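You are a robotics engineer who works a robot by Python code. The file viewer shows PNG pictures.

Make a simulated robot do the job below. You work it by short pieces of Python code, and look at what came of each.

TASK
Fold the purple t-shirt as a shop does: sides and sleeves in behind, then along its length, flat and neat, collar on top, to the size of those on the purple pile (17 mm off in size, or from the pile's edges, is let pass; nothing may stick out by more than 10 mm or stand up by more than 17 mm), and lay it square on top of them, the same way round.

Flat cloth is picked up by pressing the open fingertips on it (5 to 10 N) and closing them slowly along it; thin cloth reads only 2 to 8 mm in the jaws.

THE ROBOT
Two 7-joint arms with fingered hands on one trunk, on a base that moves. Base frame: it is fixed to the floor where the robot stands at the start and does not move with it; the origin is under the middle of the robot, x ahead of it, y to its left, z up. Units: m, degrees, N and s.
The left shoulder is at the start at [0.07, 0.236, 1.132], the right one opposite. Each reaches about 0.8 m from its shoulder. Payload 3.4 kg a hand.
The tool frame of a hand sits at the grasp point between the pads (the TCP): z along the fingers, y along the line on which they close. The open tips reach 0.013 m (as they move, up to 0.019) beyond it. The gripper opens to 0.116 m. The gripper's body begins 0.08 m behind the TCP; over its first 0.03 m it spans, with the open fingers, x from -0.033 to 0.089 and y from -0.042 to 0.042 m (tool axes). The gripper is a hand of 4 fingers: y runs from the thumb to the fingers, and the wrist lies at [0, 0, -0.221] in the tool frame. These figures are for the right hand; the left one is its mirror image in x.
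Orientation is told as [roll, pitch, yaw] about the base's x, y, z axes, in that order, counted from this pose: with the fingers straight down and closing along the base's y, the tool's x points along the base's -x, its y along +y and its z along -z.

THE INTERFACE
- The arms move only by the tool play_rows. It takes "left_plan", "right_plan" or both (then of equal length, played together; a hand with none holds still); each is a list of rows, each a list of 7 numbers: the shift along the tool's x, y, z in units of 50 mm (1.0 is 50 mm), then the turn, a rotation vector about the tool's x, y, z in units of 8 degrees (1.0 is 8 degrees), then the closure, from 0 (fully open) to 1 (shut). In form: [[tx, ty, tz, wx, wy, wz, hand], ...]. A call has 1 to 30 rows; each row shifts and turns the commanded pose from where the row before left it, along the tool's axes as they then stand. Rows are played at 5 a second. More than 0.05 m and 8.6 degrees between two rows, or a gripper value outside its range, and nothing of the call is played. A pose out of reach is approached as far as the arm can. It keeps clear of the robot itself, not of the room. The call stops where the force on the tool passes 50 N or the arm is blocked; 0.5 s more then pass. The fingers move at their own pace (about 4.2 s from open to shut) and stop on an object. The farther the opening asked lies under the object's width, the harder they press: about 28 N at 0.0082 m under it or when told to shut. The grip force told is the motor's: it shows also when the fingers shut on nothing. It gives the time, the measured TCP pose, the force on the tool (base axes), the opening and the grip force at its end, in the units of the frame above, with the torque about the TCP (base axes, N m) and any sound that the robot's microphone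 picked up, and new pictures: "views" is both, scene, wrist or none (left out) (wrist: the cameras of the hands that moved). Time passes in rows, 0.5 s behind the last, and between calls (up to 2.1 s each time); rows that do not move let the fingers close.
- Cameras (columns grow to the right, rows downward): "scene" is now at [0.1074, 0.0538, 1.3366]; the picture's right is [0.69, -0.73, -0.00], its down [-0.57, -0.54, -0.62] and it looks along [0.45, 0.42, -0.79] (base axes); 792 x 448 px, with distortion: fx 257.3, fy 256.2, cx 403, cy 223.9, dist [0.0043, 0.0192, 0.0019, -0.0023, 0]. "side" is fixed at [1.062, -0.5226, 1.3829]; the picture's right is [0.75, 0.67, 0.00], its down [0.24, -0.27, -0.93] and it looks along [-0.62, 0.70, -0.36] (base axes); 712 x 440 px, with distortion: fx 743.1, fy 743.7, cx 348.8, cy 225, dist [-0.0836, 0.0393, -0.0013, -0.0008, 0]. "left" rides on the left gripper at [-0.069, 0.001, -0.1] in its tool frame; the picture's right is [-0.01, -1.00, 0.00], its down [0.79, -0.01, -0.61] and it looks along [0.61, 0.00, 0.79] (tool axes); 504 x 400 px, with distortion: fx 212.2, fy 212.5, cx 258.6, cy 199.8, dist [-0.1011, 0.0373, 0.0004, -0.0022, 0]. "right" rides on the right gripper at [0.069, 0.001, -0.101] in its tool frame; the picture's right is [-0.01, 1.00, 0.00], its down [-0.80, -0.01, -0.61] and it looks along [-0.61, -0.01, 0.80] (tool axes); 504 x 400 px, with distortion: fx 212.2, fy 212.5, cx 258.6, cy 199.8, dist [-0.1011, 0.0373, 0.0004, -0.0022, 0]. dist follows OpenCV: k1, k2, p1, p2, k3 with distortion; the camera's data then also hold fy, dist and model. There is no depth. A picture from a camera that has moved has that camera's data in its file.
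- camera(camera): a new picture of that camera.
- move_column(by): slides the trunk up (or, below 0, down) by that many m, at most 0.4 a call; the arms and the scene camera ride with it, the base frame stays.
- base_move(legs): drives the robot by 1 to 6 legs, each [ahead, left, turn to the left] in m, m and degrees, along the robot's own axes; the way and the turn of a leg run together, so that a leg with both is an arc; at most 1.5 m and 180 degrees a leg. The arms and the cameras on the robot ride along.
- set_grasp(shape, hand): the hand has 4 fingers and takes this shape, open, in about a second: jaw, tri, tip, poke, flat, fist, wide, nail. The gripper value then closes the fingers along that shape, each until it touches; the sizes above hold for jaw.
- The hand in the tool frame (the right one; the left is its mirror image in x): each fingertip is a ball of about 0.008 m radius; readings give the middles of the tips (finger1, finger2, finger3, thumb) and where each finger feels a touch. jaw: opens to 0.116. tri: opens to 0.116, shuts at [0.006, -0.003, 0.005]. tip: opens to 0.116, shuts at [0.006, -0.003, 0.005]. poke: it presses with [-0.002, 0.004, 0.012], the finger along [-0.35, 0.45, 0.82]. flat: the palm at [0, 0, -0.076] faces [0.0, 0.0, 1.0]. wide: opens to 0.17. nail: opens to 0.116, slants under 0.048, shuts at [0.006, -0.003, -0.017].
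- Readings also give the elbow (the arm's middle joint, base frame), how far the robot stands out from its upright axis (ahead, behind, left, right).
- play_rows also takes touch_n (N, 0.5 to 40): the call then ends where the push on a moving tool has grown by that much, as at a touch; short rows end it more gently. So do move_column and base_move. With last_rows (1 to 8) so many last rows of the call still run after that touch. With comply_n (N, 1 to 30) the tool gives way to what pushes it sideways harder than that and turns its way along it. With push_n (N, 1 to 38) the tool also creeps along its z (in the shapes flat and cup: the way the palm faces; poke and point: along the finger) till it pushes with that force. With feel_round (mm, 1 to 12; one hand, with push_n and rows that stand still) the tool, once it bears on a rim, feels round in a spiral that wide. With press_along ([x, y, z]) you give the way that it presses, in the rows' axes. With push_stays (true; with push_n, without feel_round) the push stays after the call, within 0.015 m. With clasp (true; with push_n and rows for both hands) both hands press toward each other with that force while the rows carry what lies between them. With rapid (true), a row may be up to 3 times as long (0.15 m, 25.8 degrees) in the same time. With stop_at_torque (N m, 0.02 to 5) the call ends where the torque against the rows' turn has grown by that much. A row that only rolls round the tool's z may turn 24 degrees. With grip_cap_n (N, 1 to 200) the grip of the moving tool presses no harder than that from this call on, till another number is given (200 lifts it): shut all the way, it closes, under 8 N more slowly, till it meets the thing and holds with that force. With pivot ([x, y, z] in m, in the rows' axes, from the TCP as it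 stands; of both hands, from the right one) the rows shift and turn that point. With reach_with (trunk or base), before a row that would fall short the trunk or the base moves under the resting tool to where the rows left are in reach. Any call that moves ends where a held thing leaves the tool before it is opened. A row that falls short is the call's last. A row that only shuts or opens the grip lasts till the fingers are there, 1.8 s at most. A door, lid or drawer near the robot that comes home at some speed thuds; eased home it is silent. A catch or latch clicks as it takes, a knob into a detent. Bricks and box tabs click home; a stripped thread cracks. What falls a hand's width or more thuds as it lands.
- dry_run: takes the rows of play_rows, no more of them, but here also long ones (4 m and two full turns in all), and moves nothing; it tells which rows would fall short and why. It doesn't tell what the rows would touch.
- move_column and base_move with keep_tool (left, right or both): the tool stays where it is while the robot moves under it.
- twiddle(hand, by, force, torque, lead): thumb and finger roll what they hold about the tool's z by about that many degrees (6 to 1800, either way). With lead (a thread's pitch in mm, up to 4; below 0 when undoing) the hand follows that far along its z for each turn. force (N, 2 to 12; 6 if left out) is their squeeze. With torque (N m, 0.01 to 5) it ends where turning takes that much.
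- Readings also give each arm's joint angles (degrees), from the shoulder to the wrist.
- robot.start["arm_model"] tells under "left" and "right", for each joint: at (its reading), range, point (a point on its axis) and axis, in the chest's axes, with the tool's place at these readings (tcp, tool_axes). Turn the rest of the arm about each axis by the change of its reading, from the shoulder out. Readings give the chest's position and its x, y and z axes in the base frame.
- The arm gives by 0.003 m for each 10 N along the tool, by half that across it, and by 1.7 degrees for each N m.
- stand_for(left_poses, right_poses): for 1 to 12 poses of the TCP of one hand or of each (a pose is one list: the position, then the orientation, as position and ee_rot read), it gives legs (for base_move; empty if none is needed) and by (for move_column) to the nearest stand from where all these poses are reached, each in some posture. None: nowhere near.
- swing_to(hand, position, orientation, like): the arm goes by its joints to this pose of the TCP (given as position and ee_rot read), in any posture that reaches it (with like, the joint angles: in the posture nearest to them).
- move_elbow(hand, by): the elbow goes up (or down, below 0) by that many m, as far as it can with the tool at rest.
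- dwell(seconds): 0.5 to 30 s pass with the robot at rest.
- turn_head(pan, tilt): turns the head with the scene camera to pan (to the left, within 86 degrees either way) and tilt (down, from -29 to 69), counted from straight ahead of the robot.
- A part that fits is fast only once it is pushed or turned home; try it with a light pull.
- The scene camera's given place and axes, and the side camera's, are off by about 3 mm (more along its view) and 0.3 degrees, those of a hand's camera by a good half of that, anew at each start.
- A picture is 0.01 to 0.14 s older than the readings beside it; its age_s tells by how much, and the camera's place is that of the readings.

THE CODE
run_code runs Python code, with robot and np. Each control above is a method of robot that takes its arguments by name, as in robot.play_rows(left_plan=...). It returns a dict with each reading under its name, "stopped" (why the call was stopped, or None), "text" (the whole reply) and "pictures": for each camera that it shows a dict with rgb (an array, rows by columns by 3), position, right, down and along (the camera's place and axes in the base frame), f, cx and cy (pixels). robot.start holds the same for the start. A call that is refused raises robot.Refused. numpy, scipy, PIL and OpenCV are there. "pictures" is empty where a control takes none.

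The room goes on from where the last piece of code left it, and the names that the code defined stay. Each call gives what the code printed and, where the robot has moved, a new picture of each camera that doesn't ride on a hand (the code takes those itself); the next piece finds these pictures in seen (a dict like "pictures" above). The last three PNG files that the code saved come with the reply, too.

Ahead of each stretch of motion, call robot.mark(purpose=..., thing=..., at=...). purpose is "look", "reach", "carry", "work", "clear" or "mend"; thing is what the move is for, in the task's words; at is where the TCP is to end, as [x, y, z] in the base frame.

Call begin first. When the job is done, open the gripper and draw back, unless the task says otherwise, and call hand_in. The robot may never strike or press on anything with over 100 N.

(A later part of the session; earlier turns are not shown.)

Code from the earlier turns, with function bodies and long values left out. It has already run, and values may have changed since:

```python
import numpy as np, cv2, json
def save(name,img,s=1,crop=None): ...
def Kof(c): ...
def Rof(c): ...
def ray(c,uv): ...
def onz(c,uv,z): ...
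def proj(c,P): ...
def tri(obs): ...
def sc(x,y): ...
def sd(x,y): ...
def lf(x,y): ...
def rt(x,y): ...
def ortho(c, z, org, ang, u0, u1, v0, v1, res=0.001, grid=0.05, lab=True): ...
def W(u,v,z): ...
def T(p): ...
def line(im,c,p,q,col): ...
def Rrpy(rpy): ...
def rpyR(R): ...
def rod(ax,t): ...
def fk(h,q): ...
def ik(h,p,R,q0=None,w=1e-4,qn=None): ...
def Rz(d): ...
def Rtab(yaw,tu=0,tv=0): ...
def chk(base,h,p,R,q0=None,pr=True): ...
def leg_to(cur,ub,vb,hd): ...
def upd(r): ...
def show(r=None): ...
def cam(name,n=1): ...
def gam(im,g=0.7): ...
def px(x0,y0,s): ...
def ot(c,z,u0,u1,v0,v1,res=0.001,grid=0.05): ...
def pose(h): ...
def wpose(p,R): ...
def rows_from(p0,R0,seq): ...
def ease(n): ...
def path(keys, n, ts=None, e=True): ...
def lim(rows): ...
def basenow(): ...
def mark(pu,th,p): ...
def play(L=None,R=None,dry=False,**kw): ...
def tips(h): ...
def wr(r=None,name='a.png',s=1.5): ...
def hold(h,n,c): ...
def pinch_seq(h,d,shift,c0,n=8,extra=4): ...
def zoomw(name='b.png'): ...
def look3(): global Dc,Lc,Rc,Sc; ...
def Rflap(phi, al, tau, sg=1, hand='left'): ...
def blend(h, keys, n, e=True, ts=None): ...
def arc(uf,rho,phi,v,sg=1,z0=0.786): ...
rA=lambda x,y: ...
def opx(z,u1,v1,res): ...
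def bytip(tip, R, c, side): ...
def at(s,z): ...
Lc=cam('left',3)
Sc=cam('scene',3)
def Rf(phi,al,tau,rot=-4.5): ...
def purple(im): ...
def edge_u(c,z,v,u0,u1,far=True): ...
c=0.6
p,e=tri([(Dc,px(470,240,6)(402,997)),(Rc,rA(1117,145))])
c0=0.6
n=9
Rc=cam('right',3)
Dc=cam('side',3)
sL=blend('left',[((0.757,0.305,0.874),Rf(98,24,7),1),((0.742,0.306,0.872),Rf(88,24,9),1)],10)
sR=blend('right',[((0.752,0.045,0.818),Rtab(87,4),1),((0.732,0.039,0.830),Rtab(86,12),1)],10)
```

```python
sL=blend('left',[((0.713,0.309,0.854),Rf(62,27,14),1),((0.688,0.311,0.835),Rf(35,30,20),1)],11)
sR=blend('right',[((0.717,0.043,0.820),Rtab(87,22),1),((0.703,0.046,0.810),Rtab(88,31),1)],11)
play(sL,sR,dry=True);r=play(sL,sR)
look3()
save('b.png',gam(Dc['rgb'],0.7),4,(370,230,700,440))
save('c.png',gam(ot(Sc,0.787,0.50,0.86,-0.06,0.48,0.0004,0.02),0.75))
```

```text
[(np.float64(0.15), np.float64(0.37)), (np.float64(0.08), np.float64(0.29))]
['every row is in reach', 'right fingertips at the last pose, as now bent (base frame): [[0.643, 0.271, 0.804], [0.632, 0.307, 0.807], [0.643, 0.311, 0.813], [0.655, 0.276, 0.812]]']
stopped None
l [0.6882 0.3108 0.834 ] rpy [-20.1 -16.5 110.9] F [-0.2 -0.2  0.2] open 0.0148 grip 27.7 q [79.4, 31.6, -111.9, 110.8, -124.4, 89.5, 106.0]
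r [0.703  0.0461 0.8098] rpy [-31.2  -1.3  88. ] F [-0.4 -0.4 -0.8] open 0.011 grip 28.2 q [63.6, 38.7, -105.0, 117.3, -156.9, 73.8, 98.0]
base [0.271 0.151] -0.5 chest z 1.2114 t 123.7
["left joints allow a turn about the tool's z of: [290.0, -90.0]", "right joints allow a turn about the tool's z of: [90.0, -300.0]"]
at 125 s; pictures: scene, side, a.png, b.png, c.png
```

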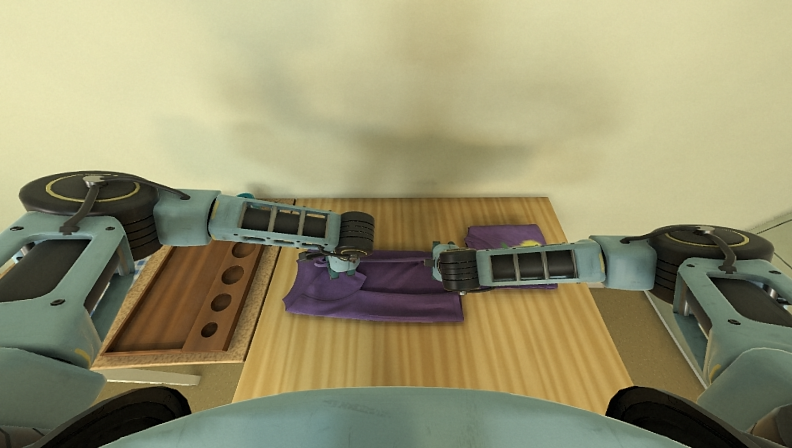

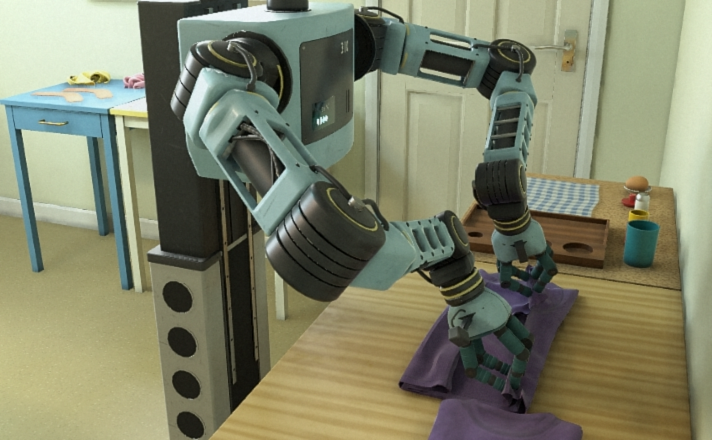

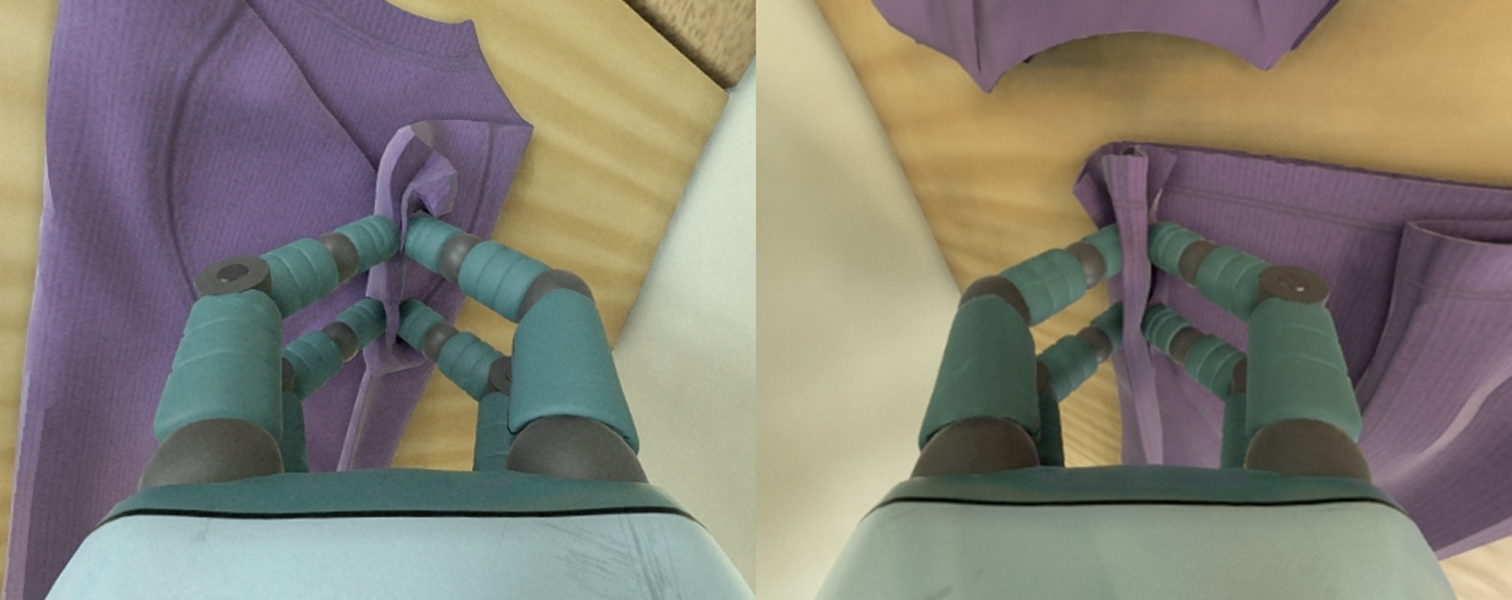

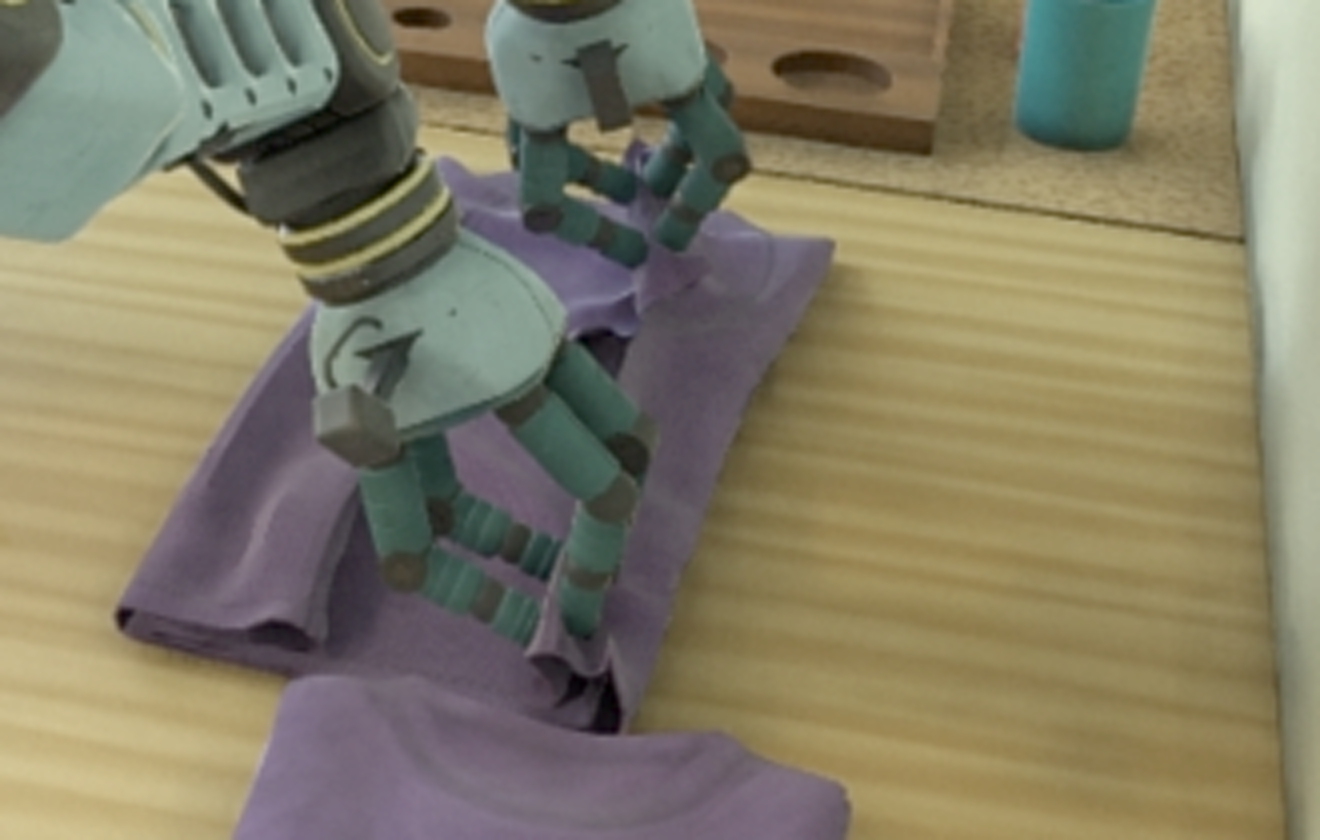

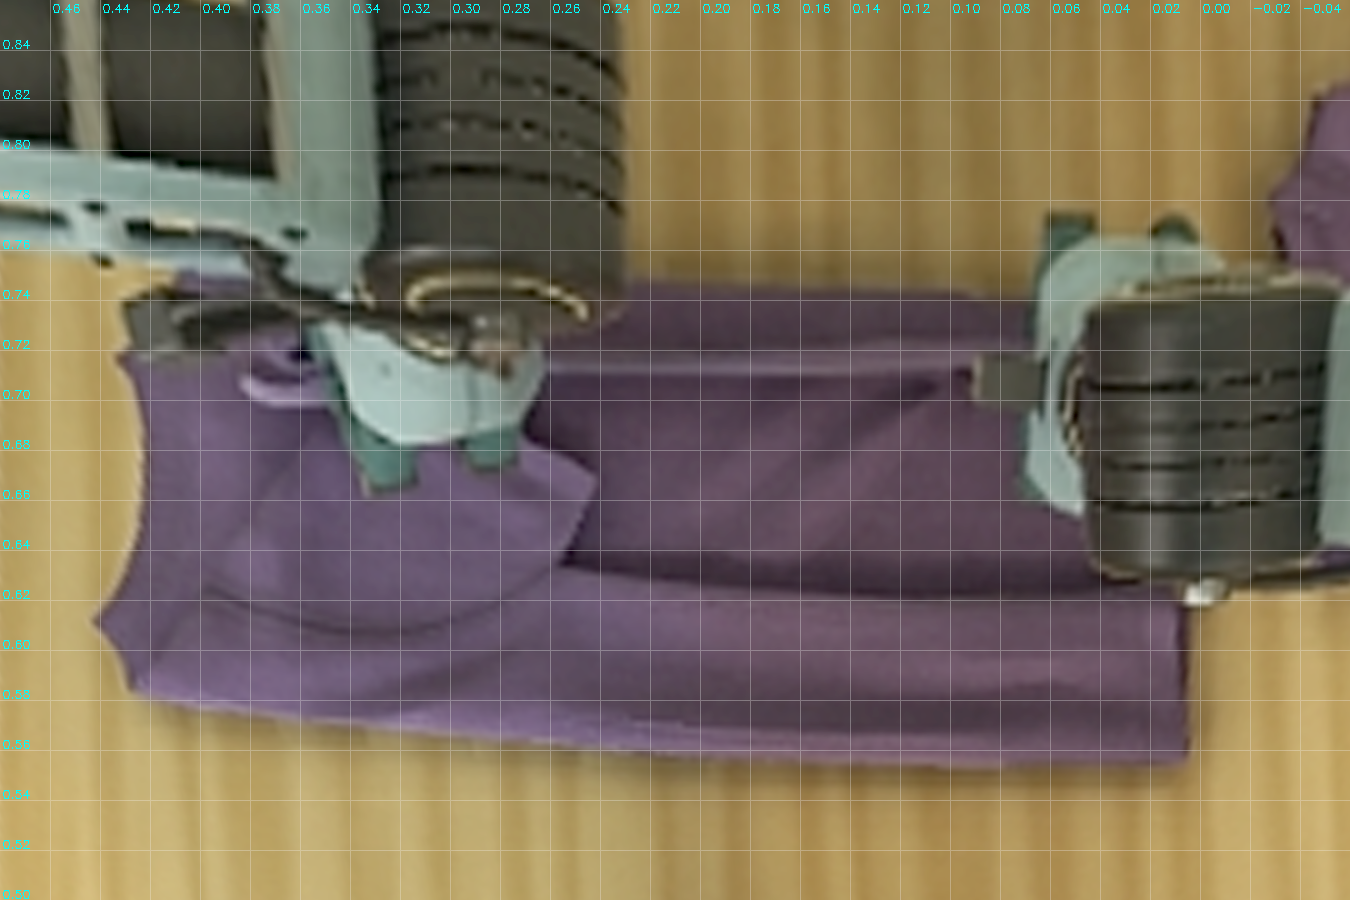

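```python
save('a.png',gam(ot(Dc,0.788,0.50,0.82,-0.06,0.48,0.0004,0.02),0.75))
save('b.png',np.hstack([gam(ot(Lc,0.788,0.54,0.80,0.18,0.46,0.0004,0.02),0.75),gam(ot(Rc,0.788,0.54,0.80,-0.04,0.2,0.0004,0.02),0.75)]))
save('c.png',gam(Rc['rgb'],0.65),6,(180,70,340,230))
```

```text
at 125 s; pictures: a.png, b.png, c.png
```

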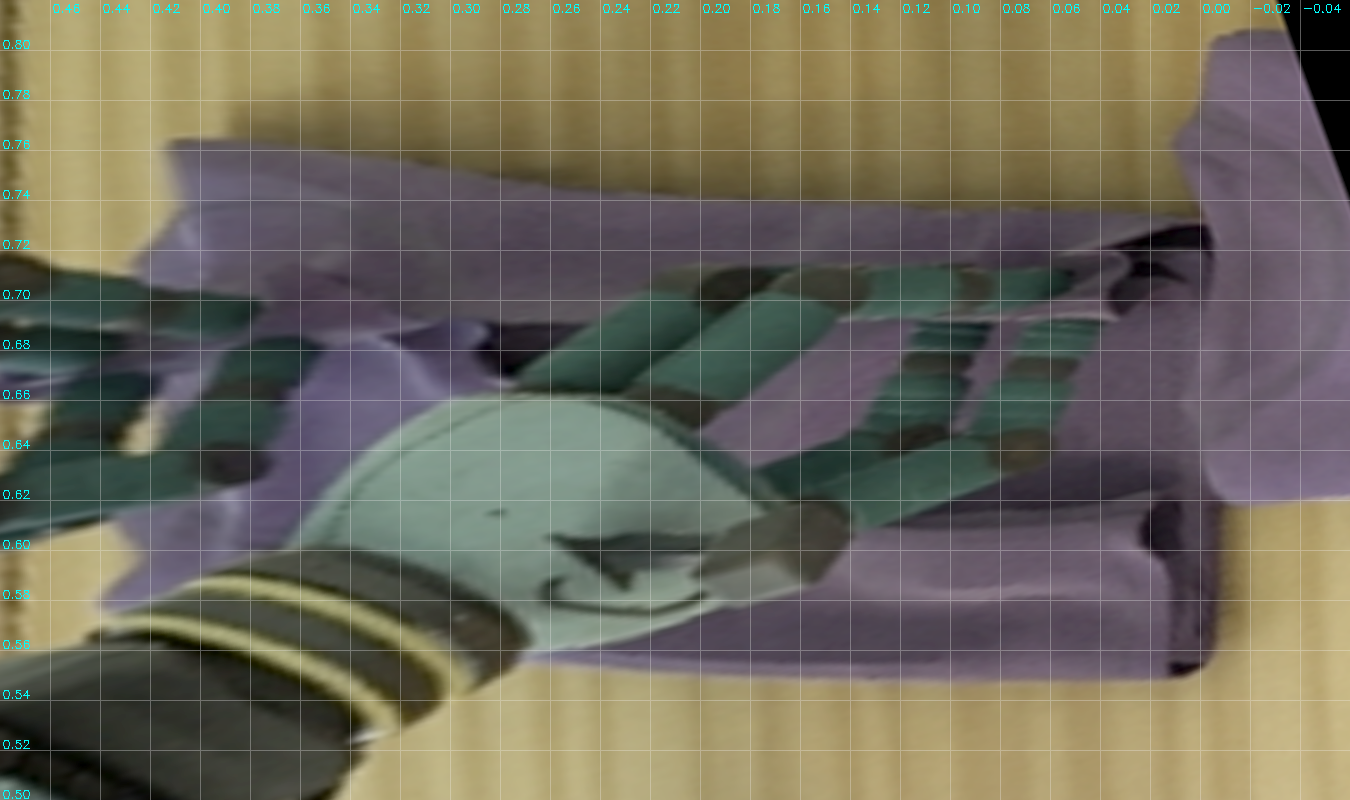

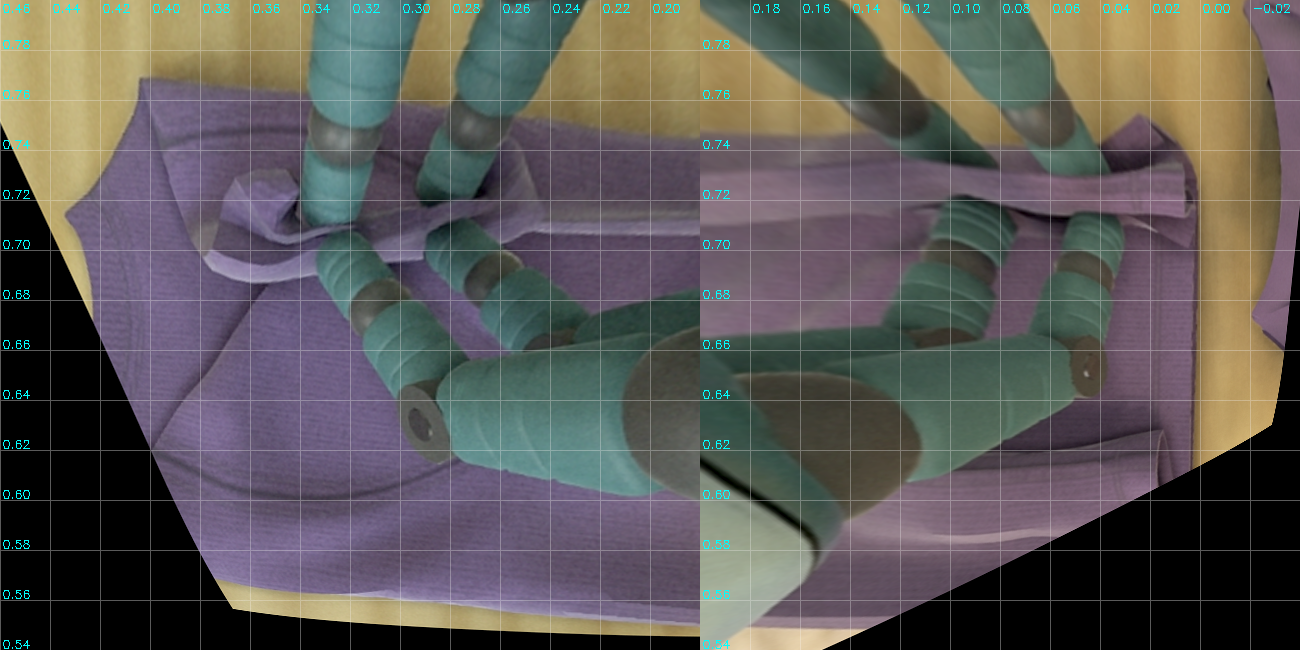

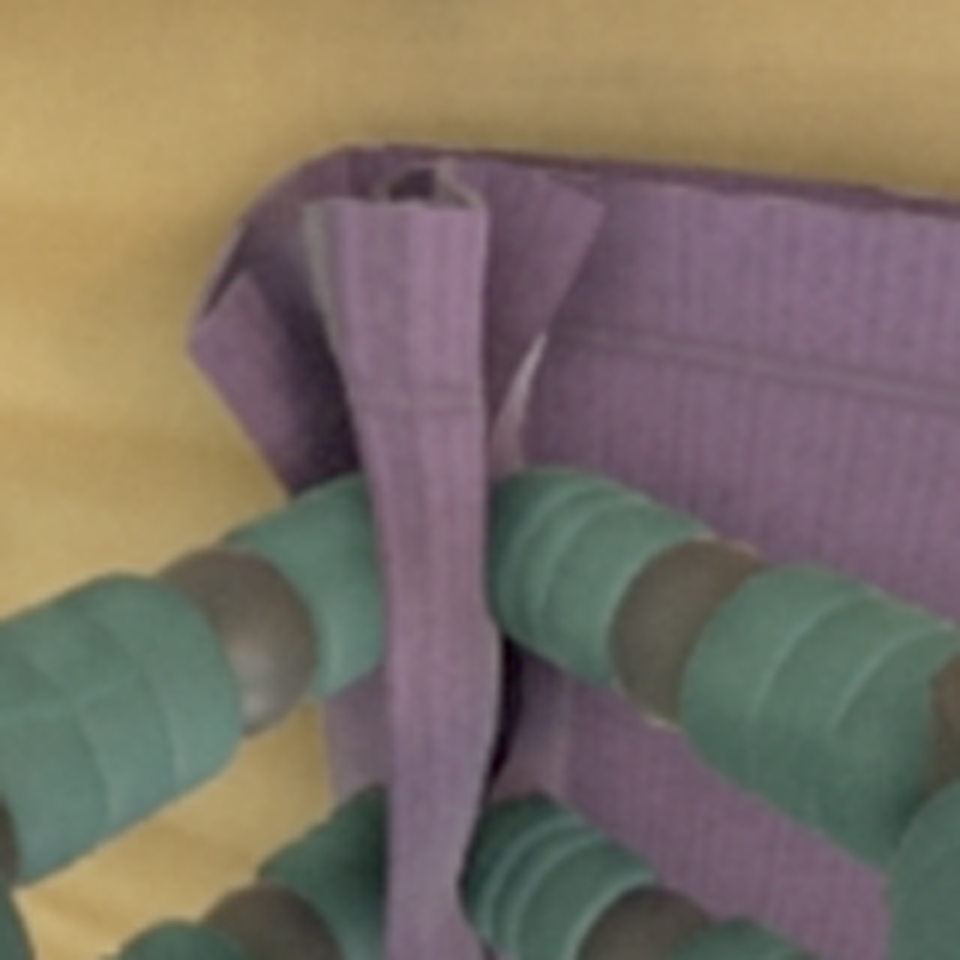

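```python
sL=blend('left',[((0.668,0.313,0.824),Rf(18,31,22),1),((0.650,0.314,0.816),Rf(0,31,24),1)],9)
sR=blend('right',[((0.694,0.048,0.807),Rtab(88,31),1),((0.687,0.049,0.806),Rtab(88,31),1)],9)
play(sL,sR,dry=True);r=play(sL,sR)
look3()
save('b.png',gam(ot(Dc,0.788,0.50,0.82,-0.06,0.48,0.0004,0.02),0.75))
save('c.png',gam(ot(Sc,0.788,0.50,0.82,-0.06,0.48,0.0004,0.02),0.75))
```

```text
[(np.float64(0.12), np.float64(0.31)), (np.float64(0.05), np.float64(0.02))]
['every row is in reach', 'right fingertips at the last pose, as now bent (base frame): [[0.627, 0.268, 0.801], [0.616, 0.305, 0.803], [0.627, 0.308, 0.809], [0.639, 0.273, 0.808]]']
stopped None
l [0.65   0.3138 0.8164] rpy [-20.9   0.  116.5] F [1.1 0.2 0. ] open 0.0148 grip 27.8 q [74.6, 44.7, -113.7, 125.1, -139.8, 79.4, 120.5]
r [0.6867 0.0488 0.8062] rpy [-31.   -0.7  88.5] F [ 0.5 -0.5 -1. ] open 0.011 grip 28.3 q [62.3, 38.5, -105.8, 119.1, -158.7, 75.7, 99.0]
base [0.271 0.151] -0.5 chest z 1.2114 t 130.1
["left joints allow a turn about the tool's z of: [310.0, -80.0]", "right joints allow a turn about the tool's z of: [80.0, -310.0]"]
at 130 s; pictures: scene, side, a.png, b.png, c.png
```

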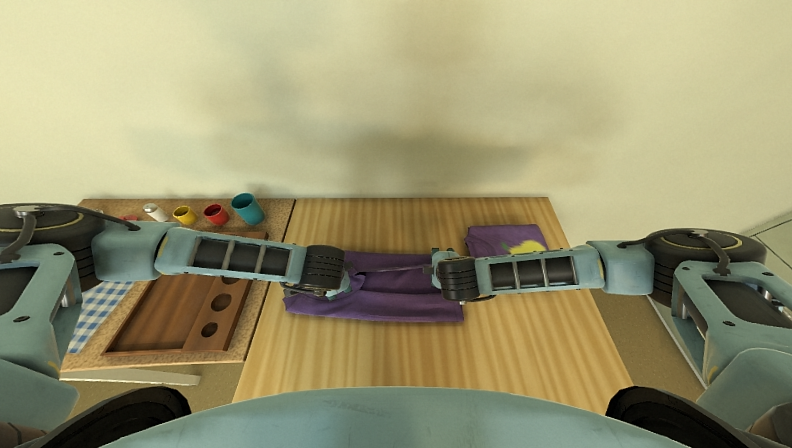

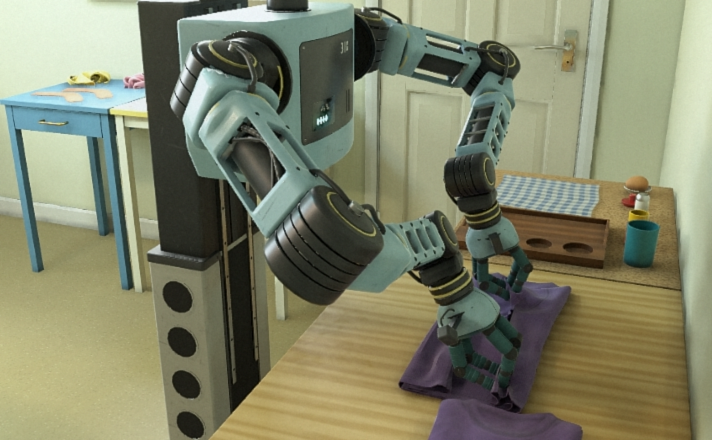

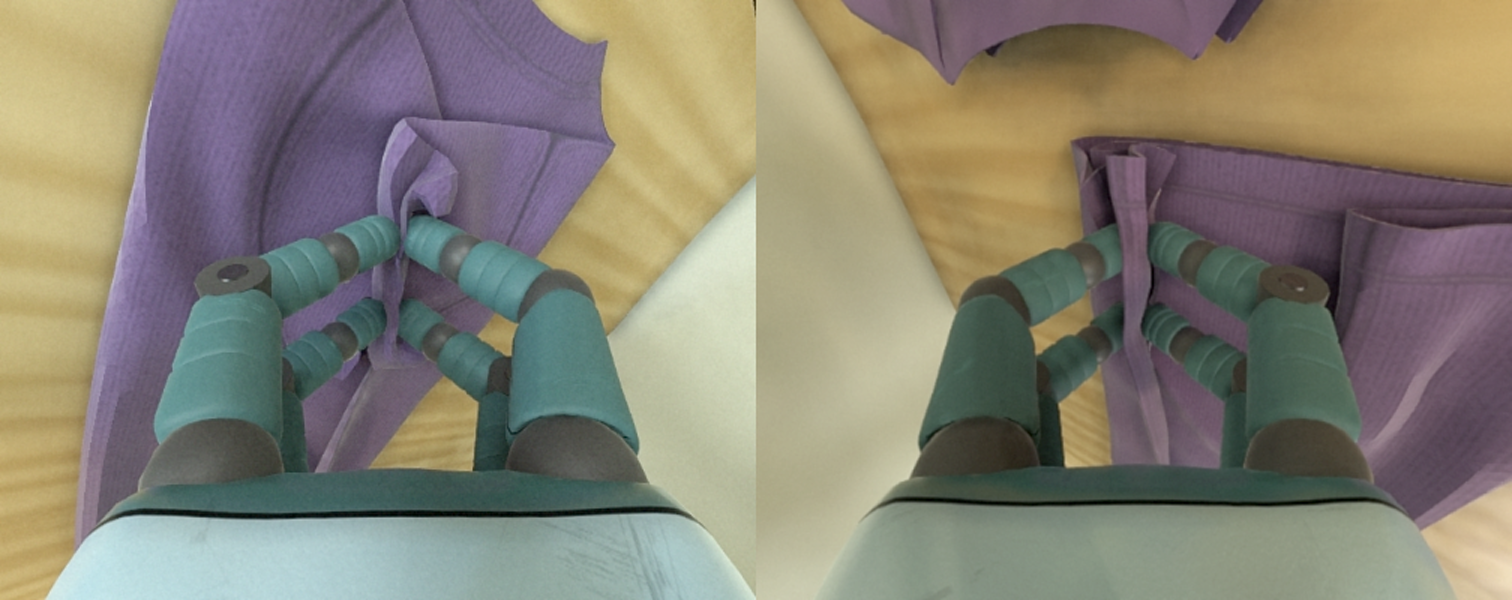

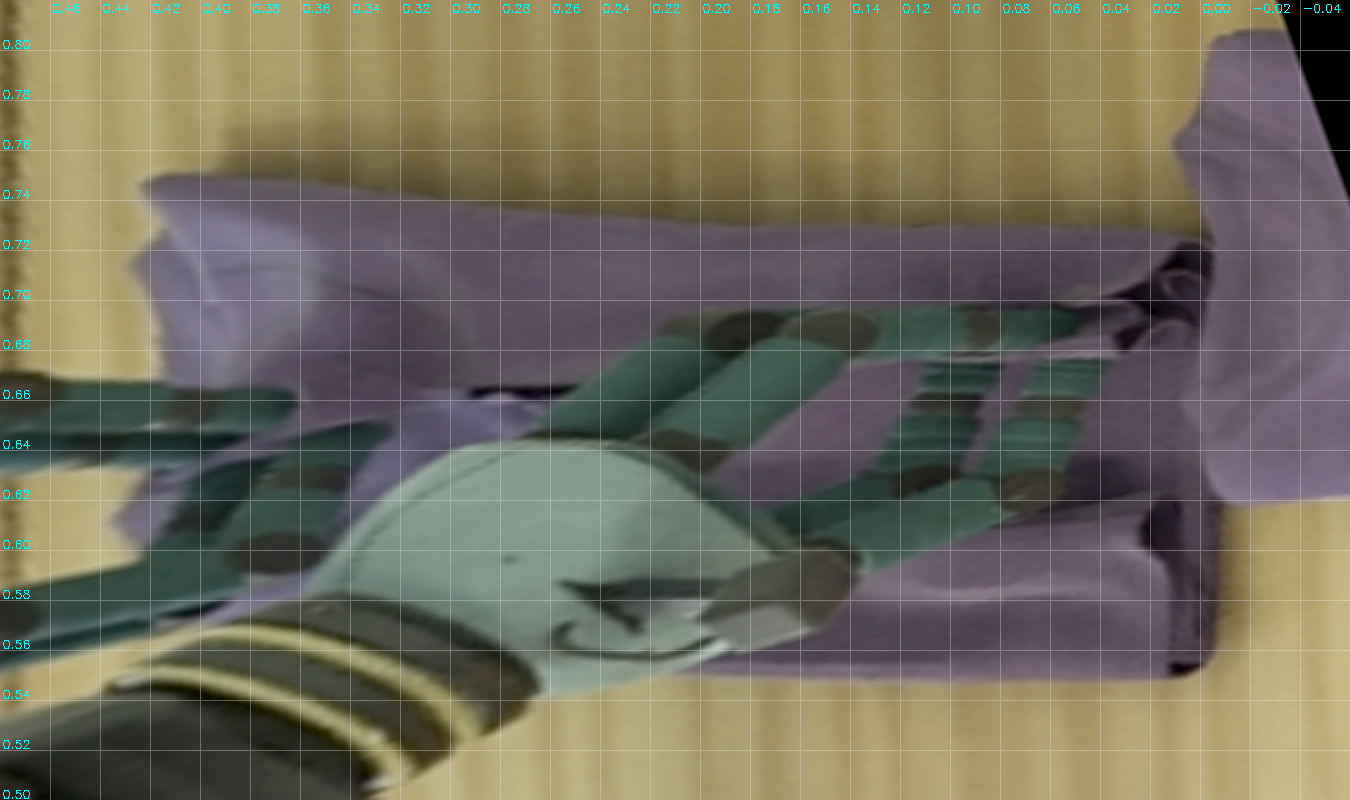

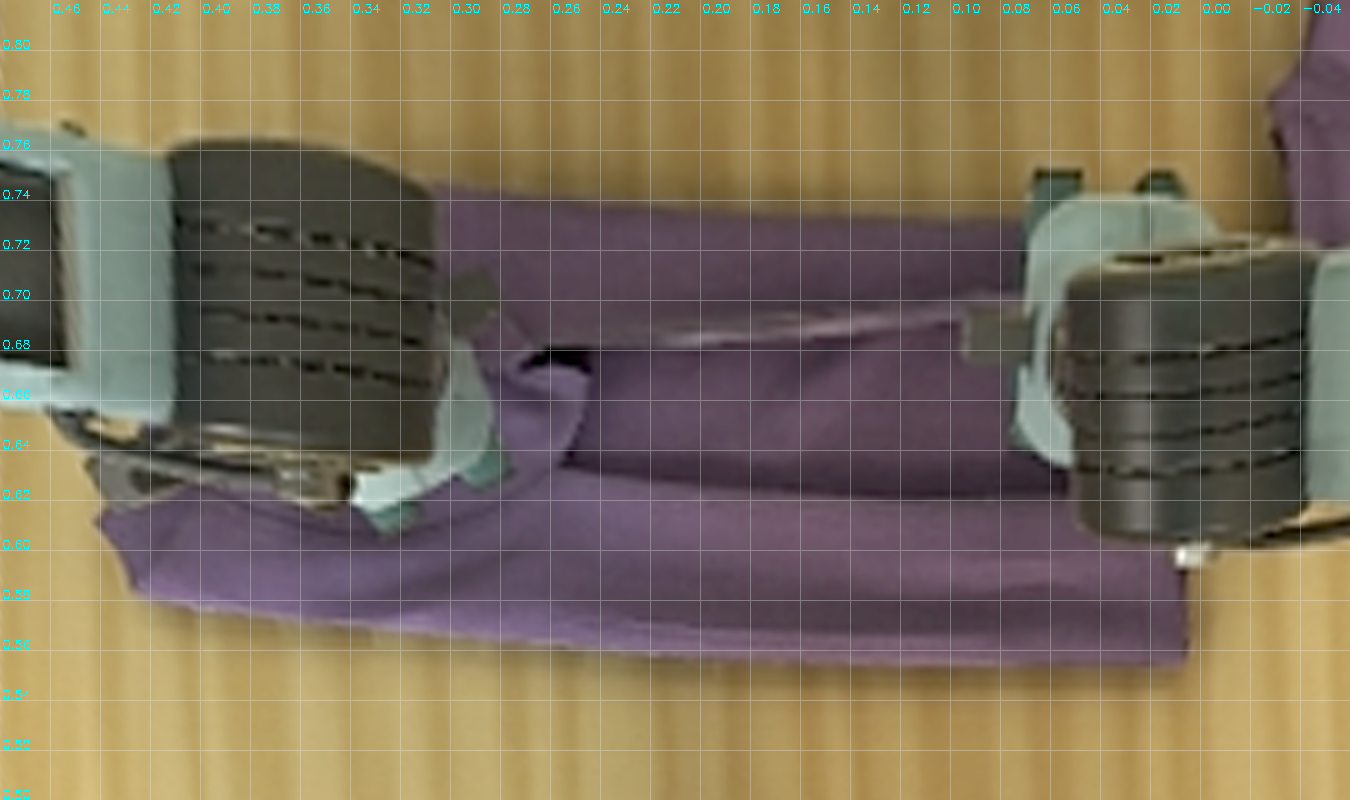

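```python
mark('clear','far sleeve and side of the purple t-shirt',(0.645,0.31,0.85))
sL=blend('left',[((0.648,0.313,0.822),Rf(0,31,22),1),((0.645,0.311,0.850),Rf(0,31,5),1)],12)
sL=[(p,R,max(0.45,1-0.055*(i+1))) for i,(p,R,c) in enumerate(sL)]
sR=blend('right',[((0.683,0.049,0.812),Rtab(88,28),1),((0.672,0.049,0.842),Rtab(88,8),1)],12)
sR=[(p,R,max(0.5,1-0.05*(i+1))) for i,(p,R,c) in enumerate(sR)]
play(sL,sR,dry=True);r=play(sL,sR)
look3()
save('b.png',gam(Dc['rgb'],0.7),4,(370,230,700,440))
save('c.png',gam(ot(Sc,0.788,0.50,0.82,-0.06,0.48,0.0004,0.02),0.75))
```

```text
[(np.float64(0.11), np.float64(0.38)), (np.float64(0.13), np.float64(0.52))]
['every row is in reach', 'right fingertips at the last pose, as now bent (base frame): [[0.611, 0.262, 0.839], [0.601, 0.299, 0.841], [0.614, 0.303, 0.841], [0.625, 0.268, 0.841]]']
stopped None
l [0.6452 0.311  0.8497] rpy [-4.100e+00  1.000e-01  1.165e+02] F [-0.3  0.6 -0.1] open 0.0638 grip 0.0 q [78.8, 50.8, -105.9, 122.8, -114.3, 74.4, 104.0]
r [0.6716 0.0495 0.8418] rpy [-8.  -0.3 87.9] F [-0.  -0.6 -0.3] open 0.0577 grip 0.1 q [69.4, 38.5, -96.5, 114.7, -121.2, 78.2, 82.6]
base [0.271 0.151] -0.5 chest z 1.2122 t 133.1
["left joints allow a turn about the tool's z of: [280.0, -70.0]", "right joints allow a turn about the tool's z of: [130.0, -270.0]"]
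at 133 s; pictures: scene, side, a.png, b.png, c.png
```

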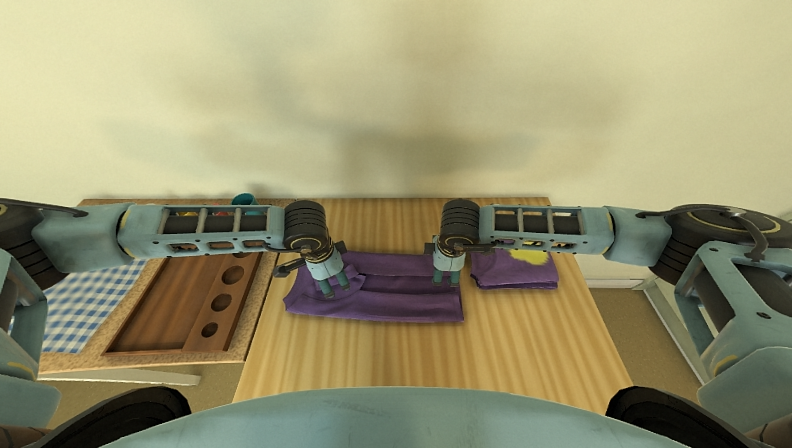

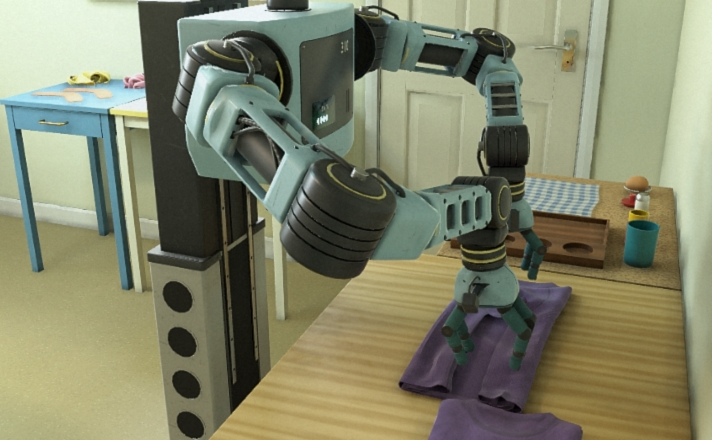

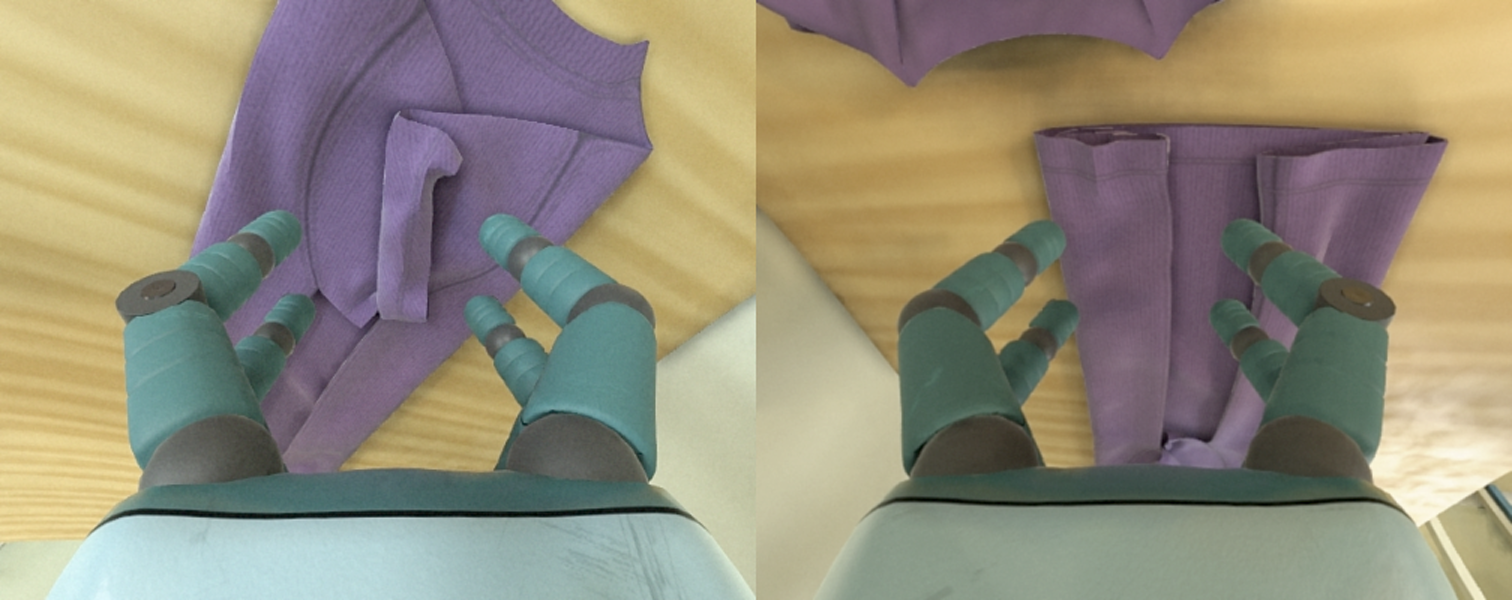

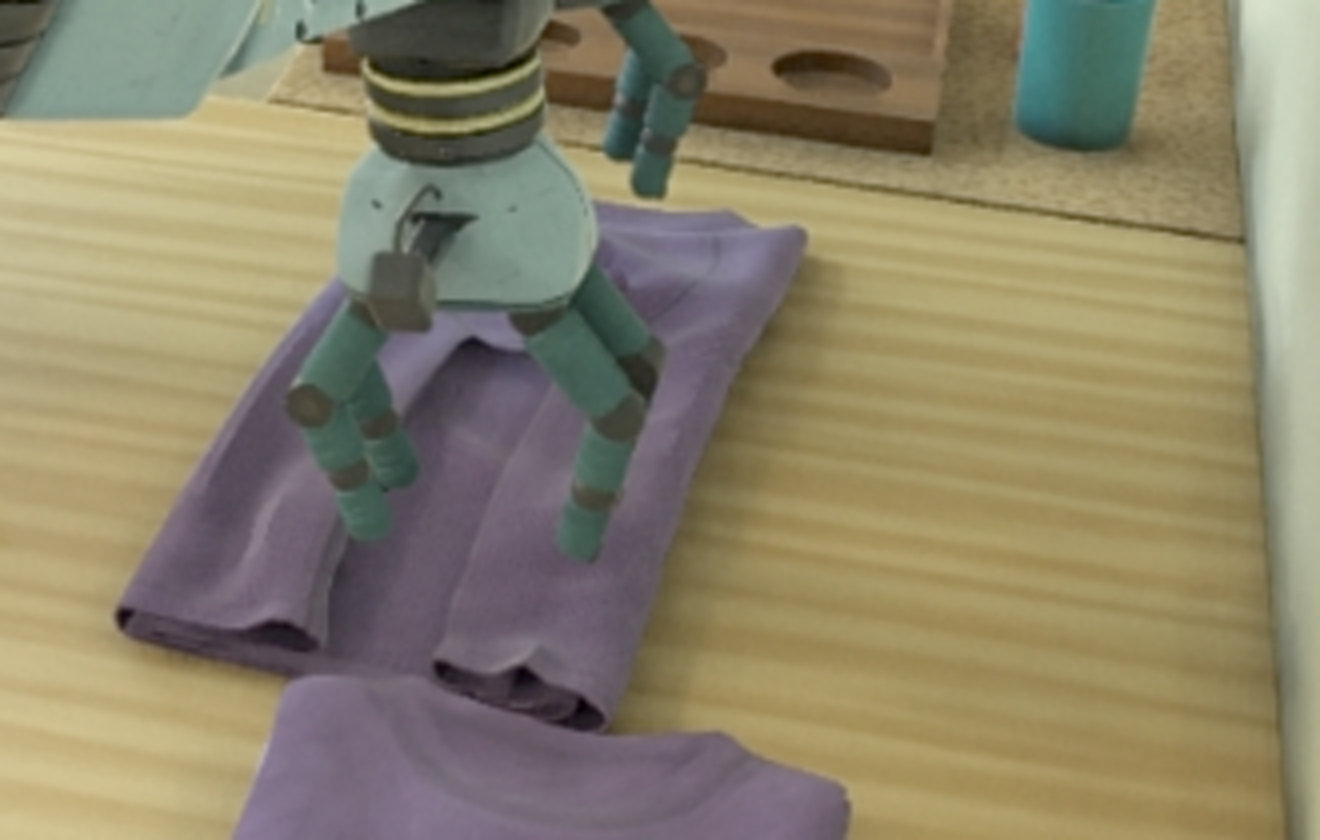

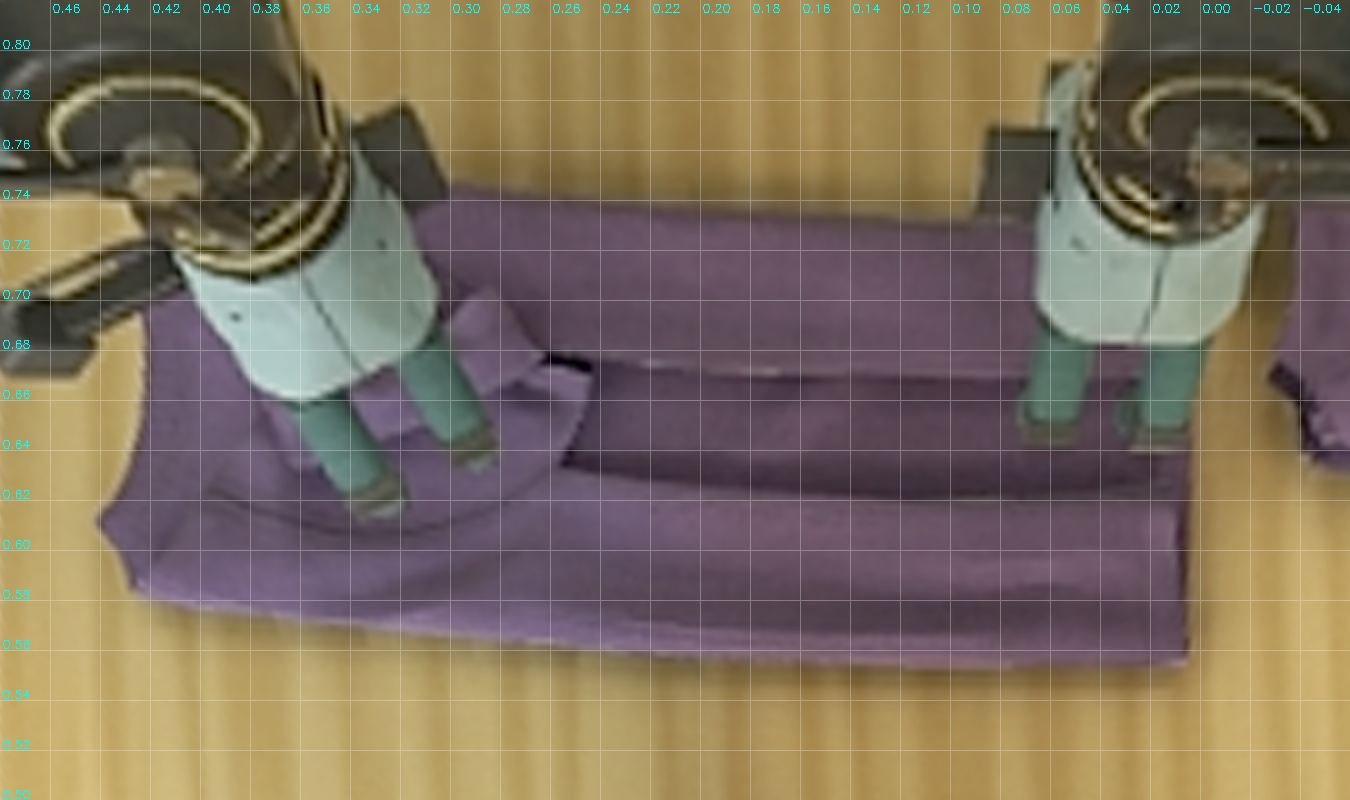

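```python
Lc=cam('left',4);Sc=cam('scene',4);Rc=cam('right',3)
rowsI=[]
for z in (0.795,0.805):
    rowsI.append(np.hstack([gam(ot(c,z,0.59,0.75,0.23,0.41,0.0004,0.02),0.6) for c in (Lc,Sc,Rc)]))
save('a.png',np.vstack(rowsI))
save('b.png',gam(Rc['rgb'],0.62),5,(170,60,470,230))
```

```text
at 133 s; pictures: a.png, b.png
```

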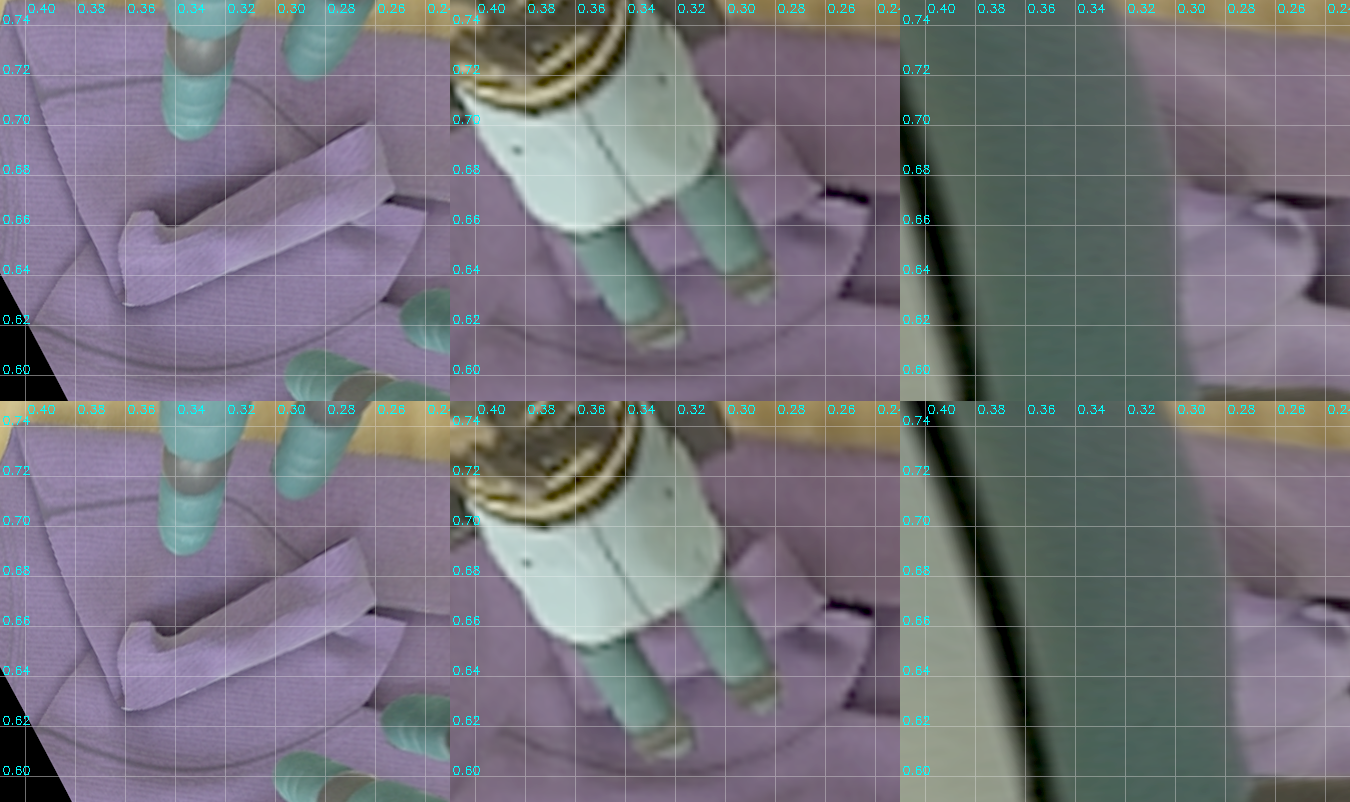

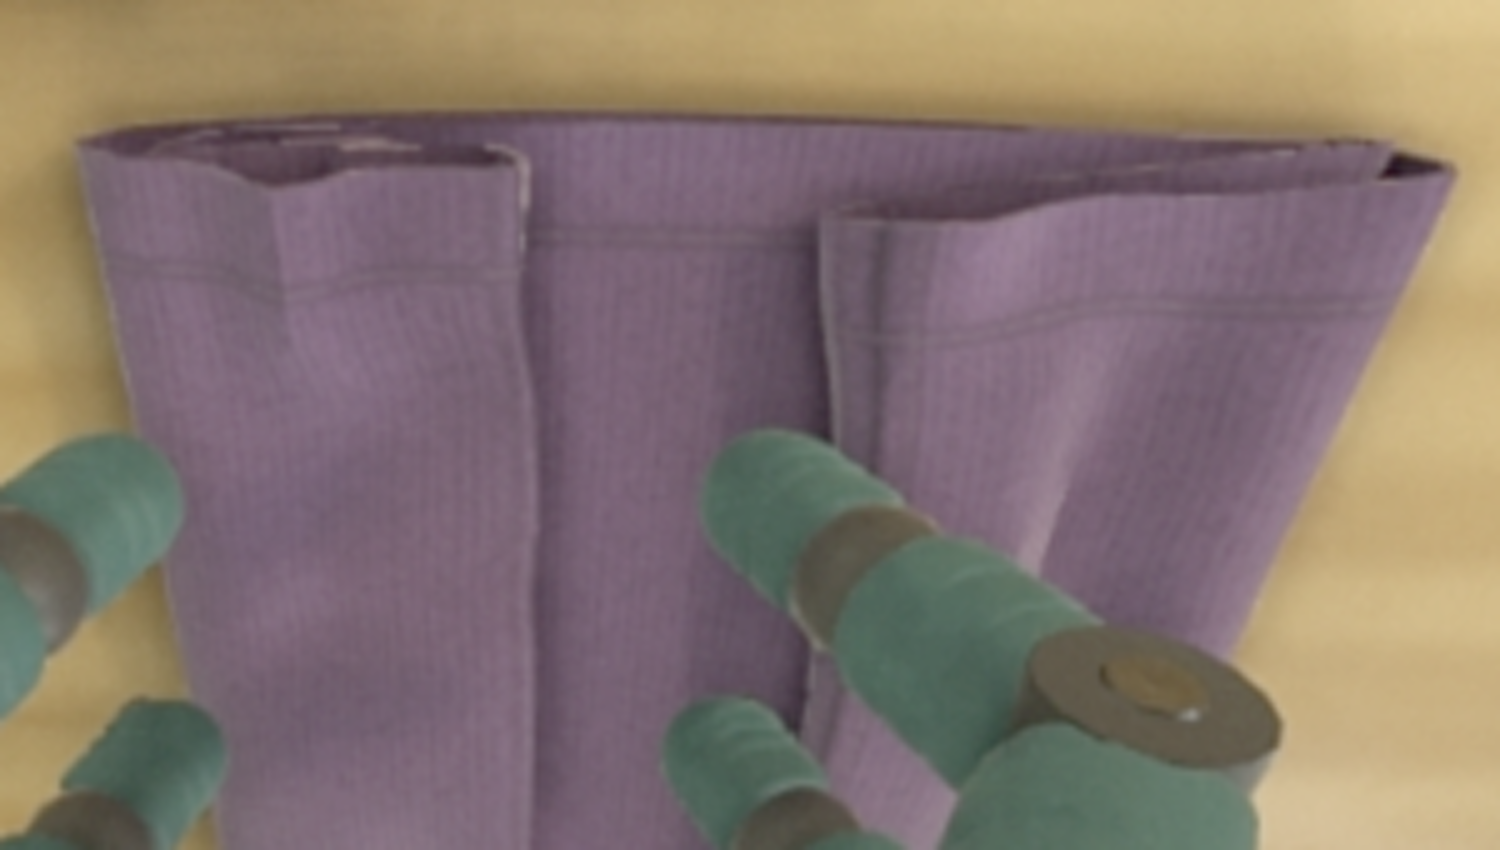

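```python
mark('work','turned-back cuff of the purple t-shirt',(0.61,0.28,0.82))
c=0.45;Ra=Rtab(116.5,-10.7,-5.4);n=np.array([-0.895,-0.446,0]);p0=np.array([0.688,0.319,0])
sL=blend('left',[bytip(at(0,0.822),Rtab(116.5,-4,-2),c,-1),bytip(at(0,0.805),Ra,c,-1),bytip(at(0.013,0.8045),Ra,c,-1),bytip(at(0.028,0.807),Ra,c,-1),bytip(at(0.046,0.809),Ra,c,-1)],17)
play(sL,None,dry=True);r=play(sL,None);print(tips('left'))
Lc=cam('left',3);Sc=cam('scene',3)
save('a.png',gam(Lc['rgb'],0.65),3,(60,30,460,320))
save('b.png',gam(ot(Sc,0.789,0.5,0.80,0.18,0.48,0.0004,0.02),0.7))
```

```text
[(np.float64(0.12), np.float64(0.33))]
['every row is in reach']
stopped None
l [0.6133 0.2814 0.8219] rpy [ 1.20e+01 -1.00e-01  1.17e+02] F [0.2 0.8 0.4] open 0.0638 grip 0.0 q [74.3, 46.9, -105.0, 114.1, -99.1, 69.4, 95.4]
r [0.6717 0.0495 0.8419] rpy [-8.  -0.3 87.9] F [-0.2 -0.6 -0.3] open 0.0577 grip 0.1 q [69.5, 38.5, -96.5, 114.8, -121.1, 78.3, 82.6]
base [0.271 0.151] -0.5 chest z 1.2113 t 137.0
["left joints allow a turn about the tool's z of: [260.0, -80.0]"]
[[0.5695 0.2794 0.8251]
 [0.5864 0.2461 0.8244]
 [0.6552 0.2822 0.8094]
 [0.6392 0.3141 0.8084]]
at 137 s; pictures: scene, side, a.png, b.png
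```

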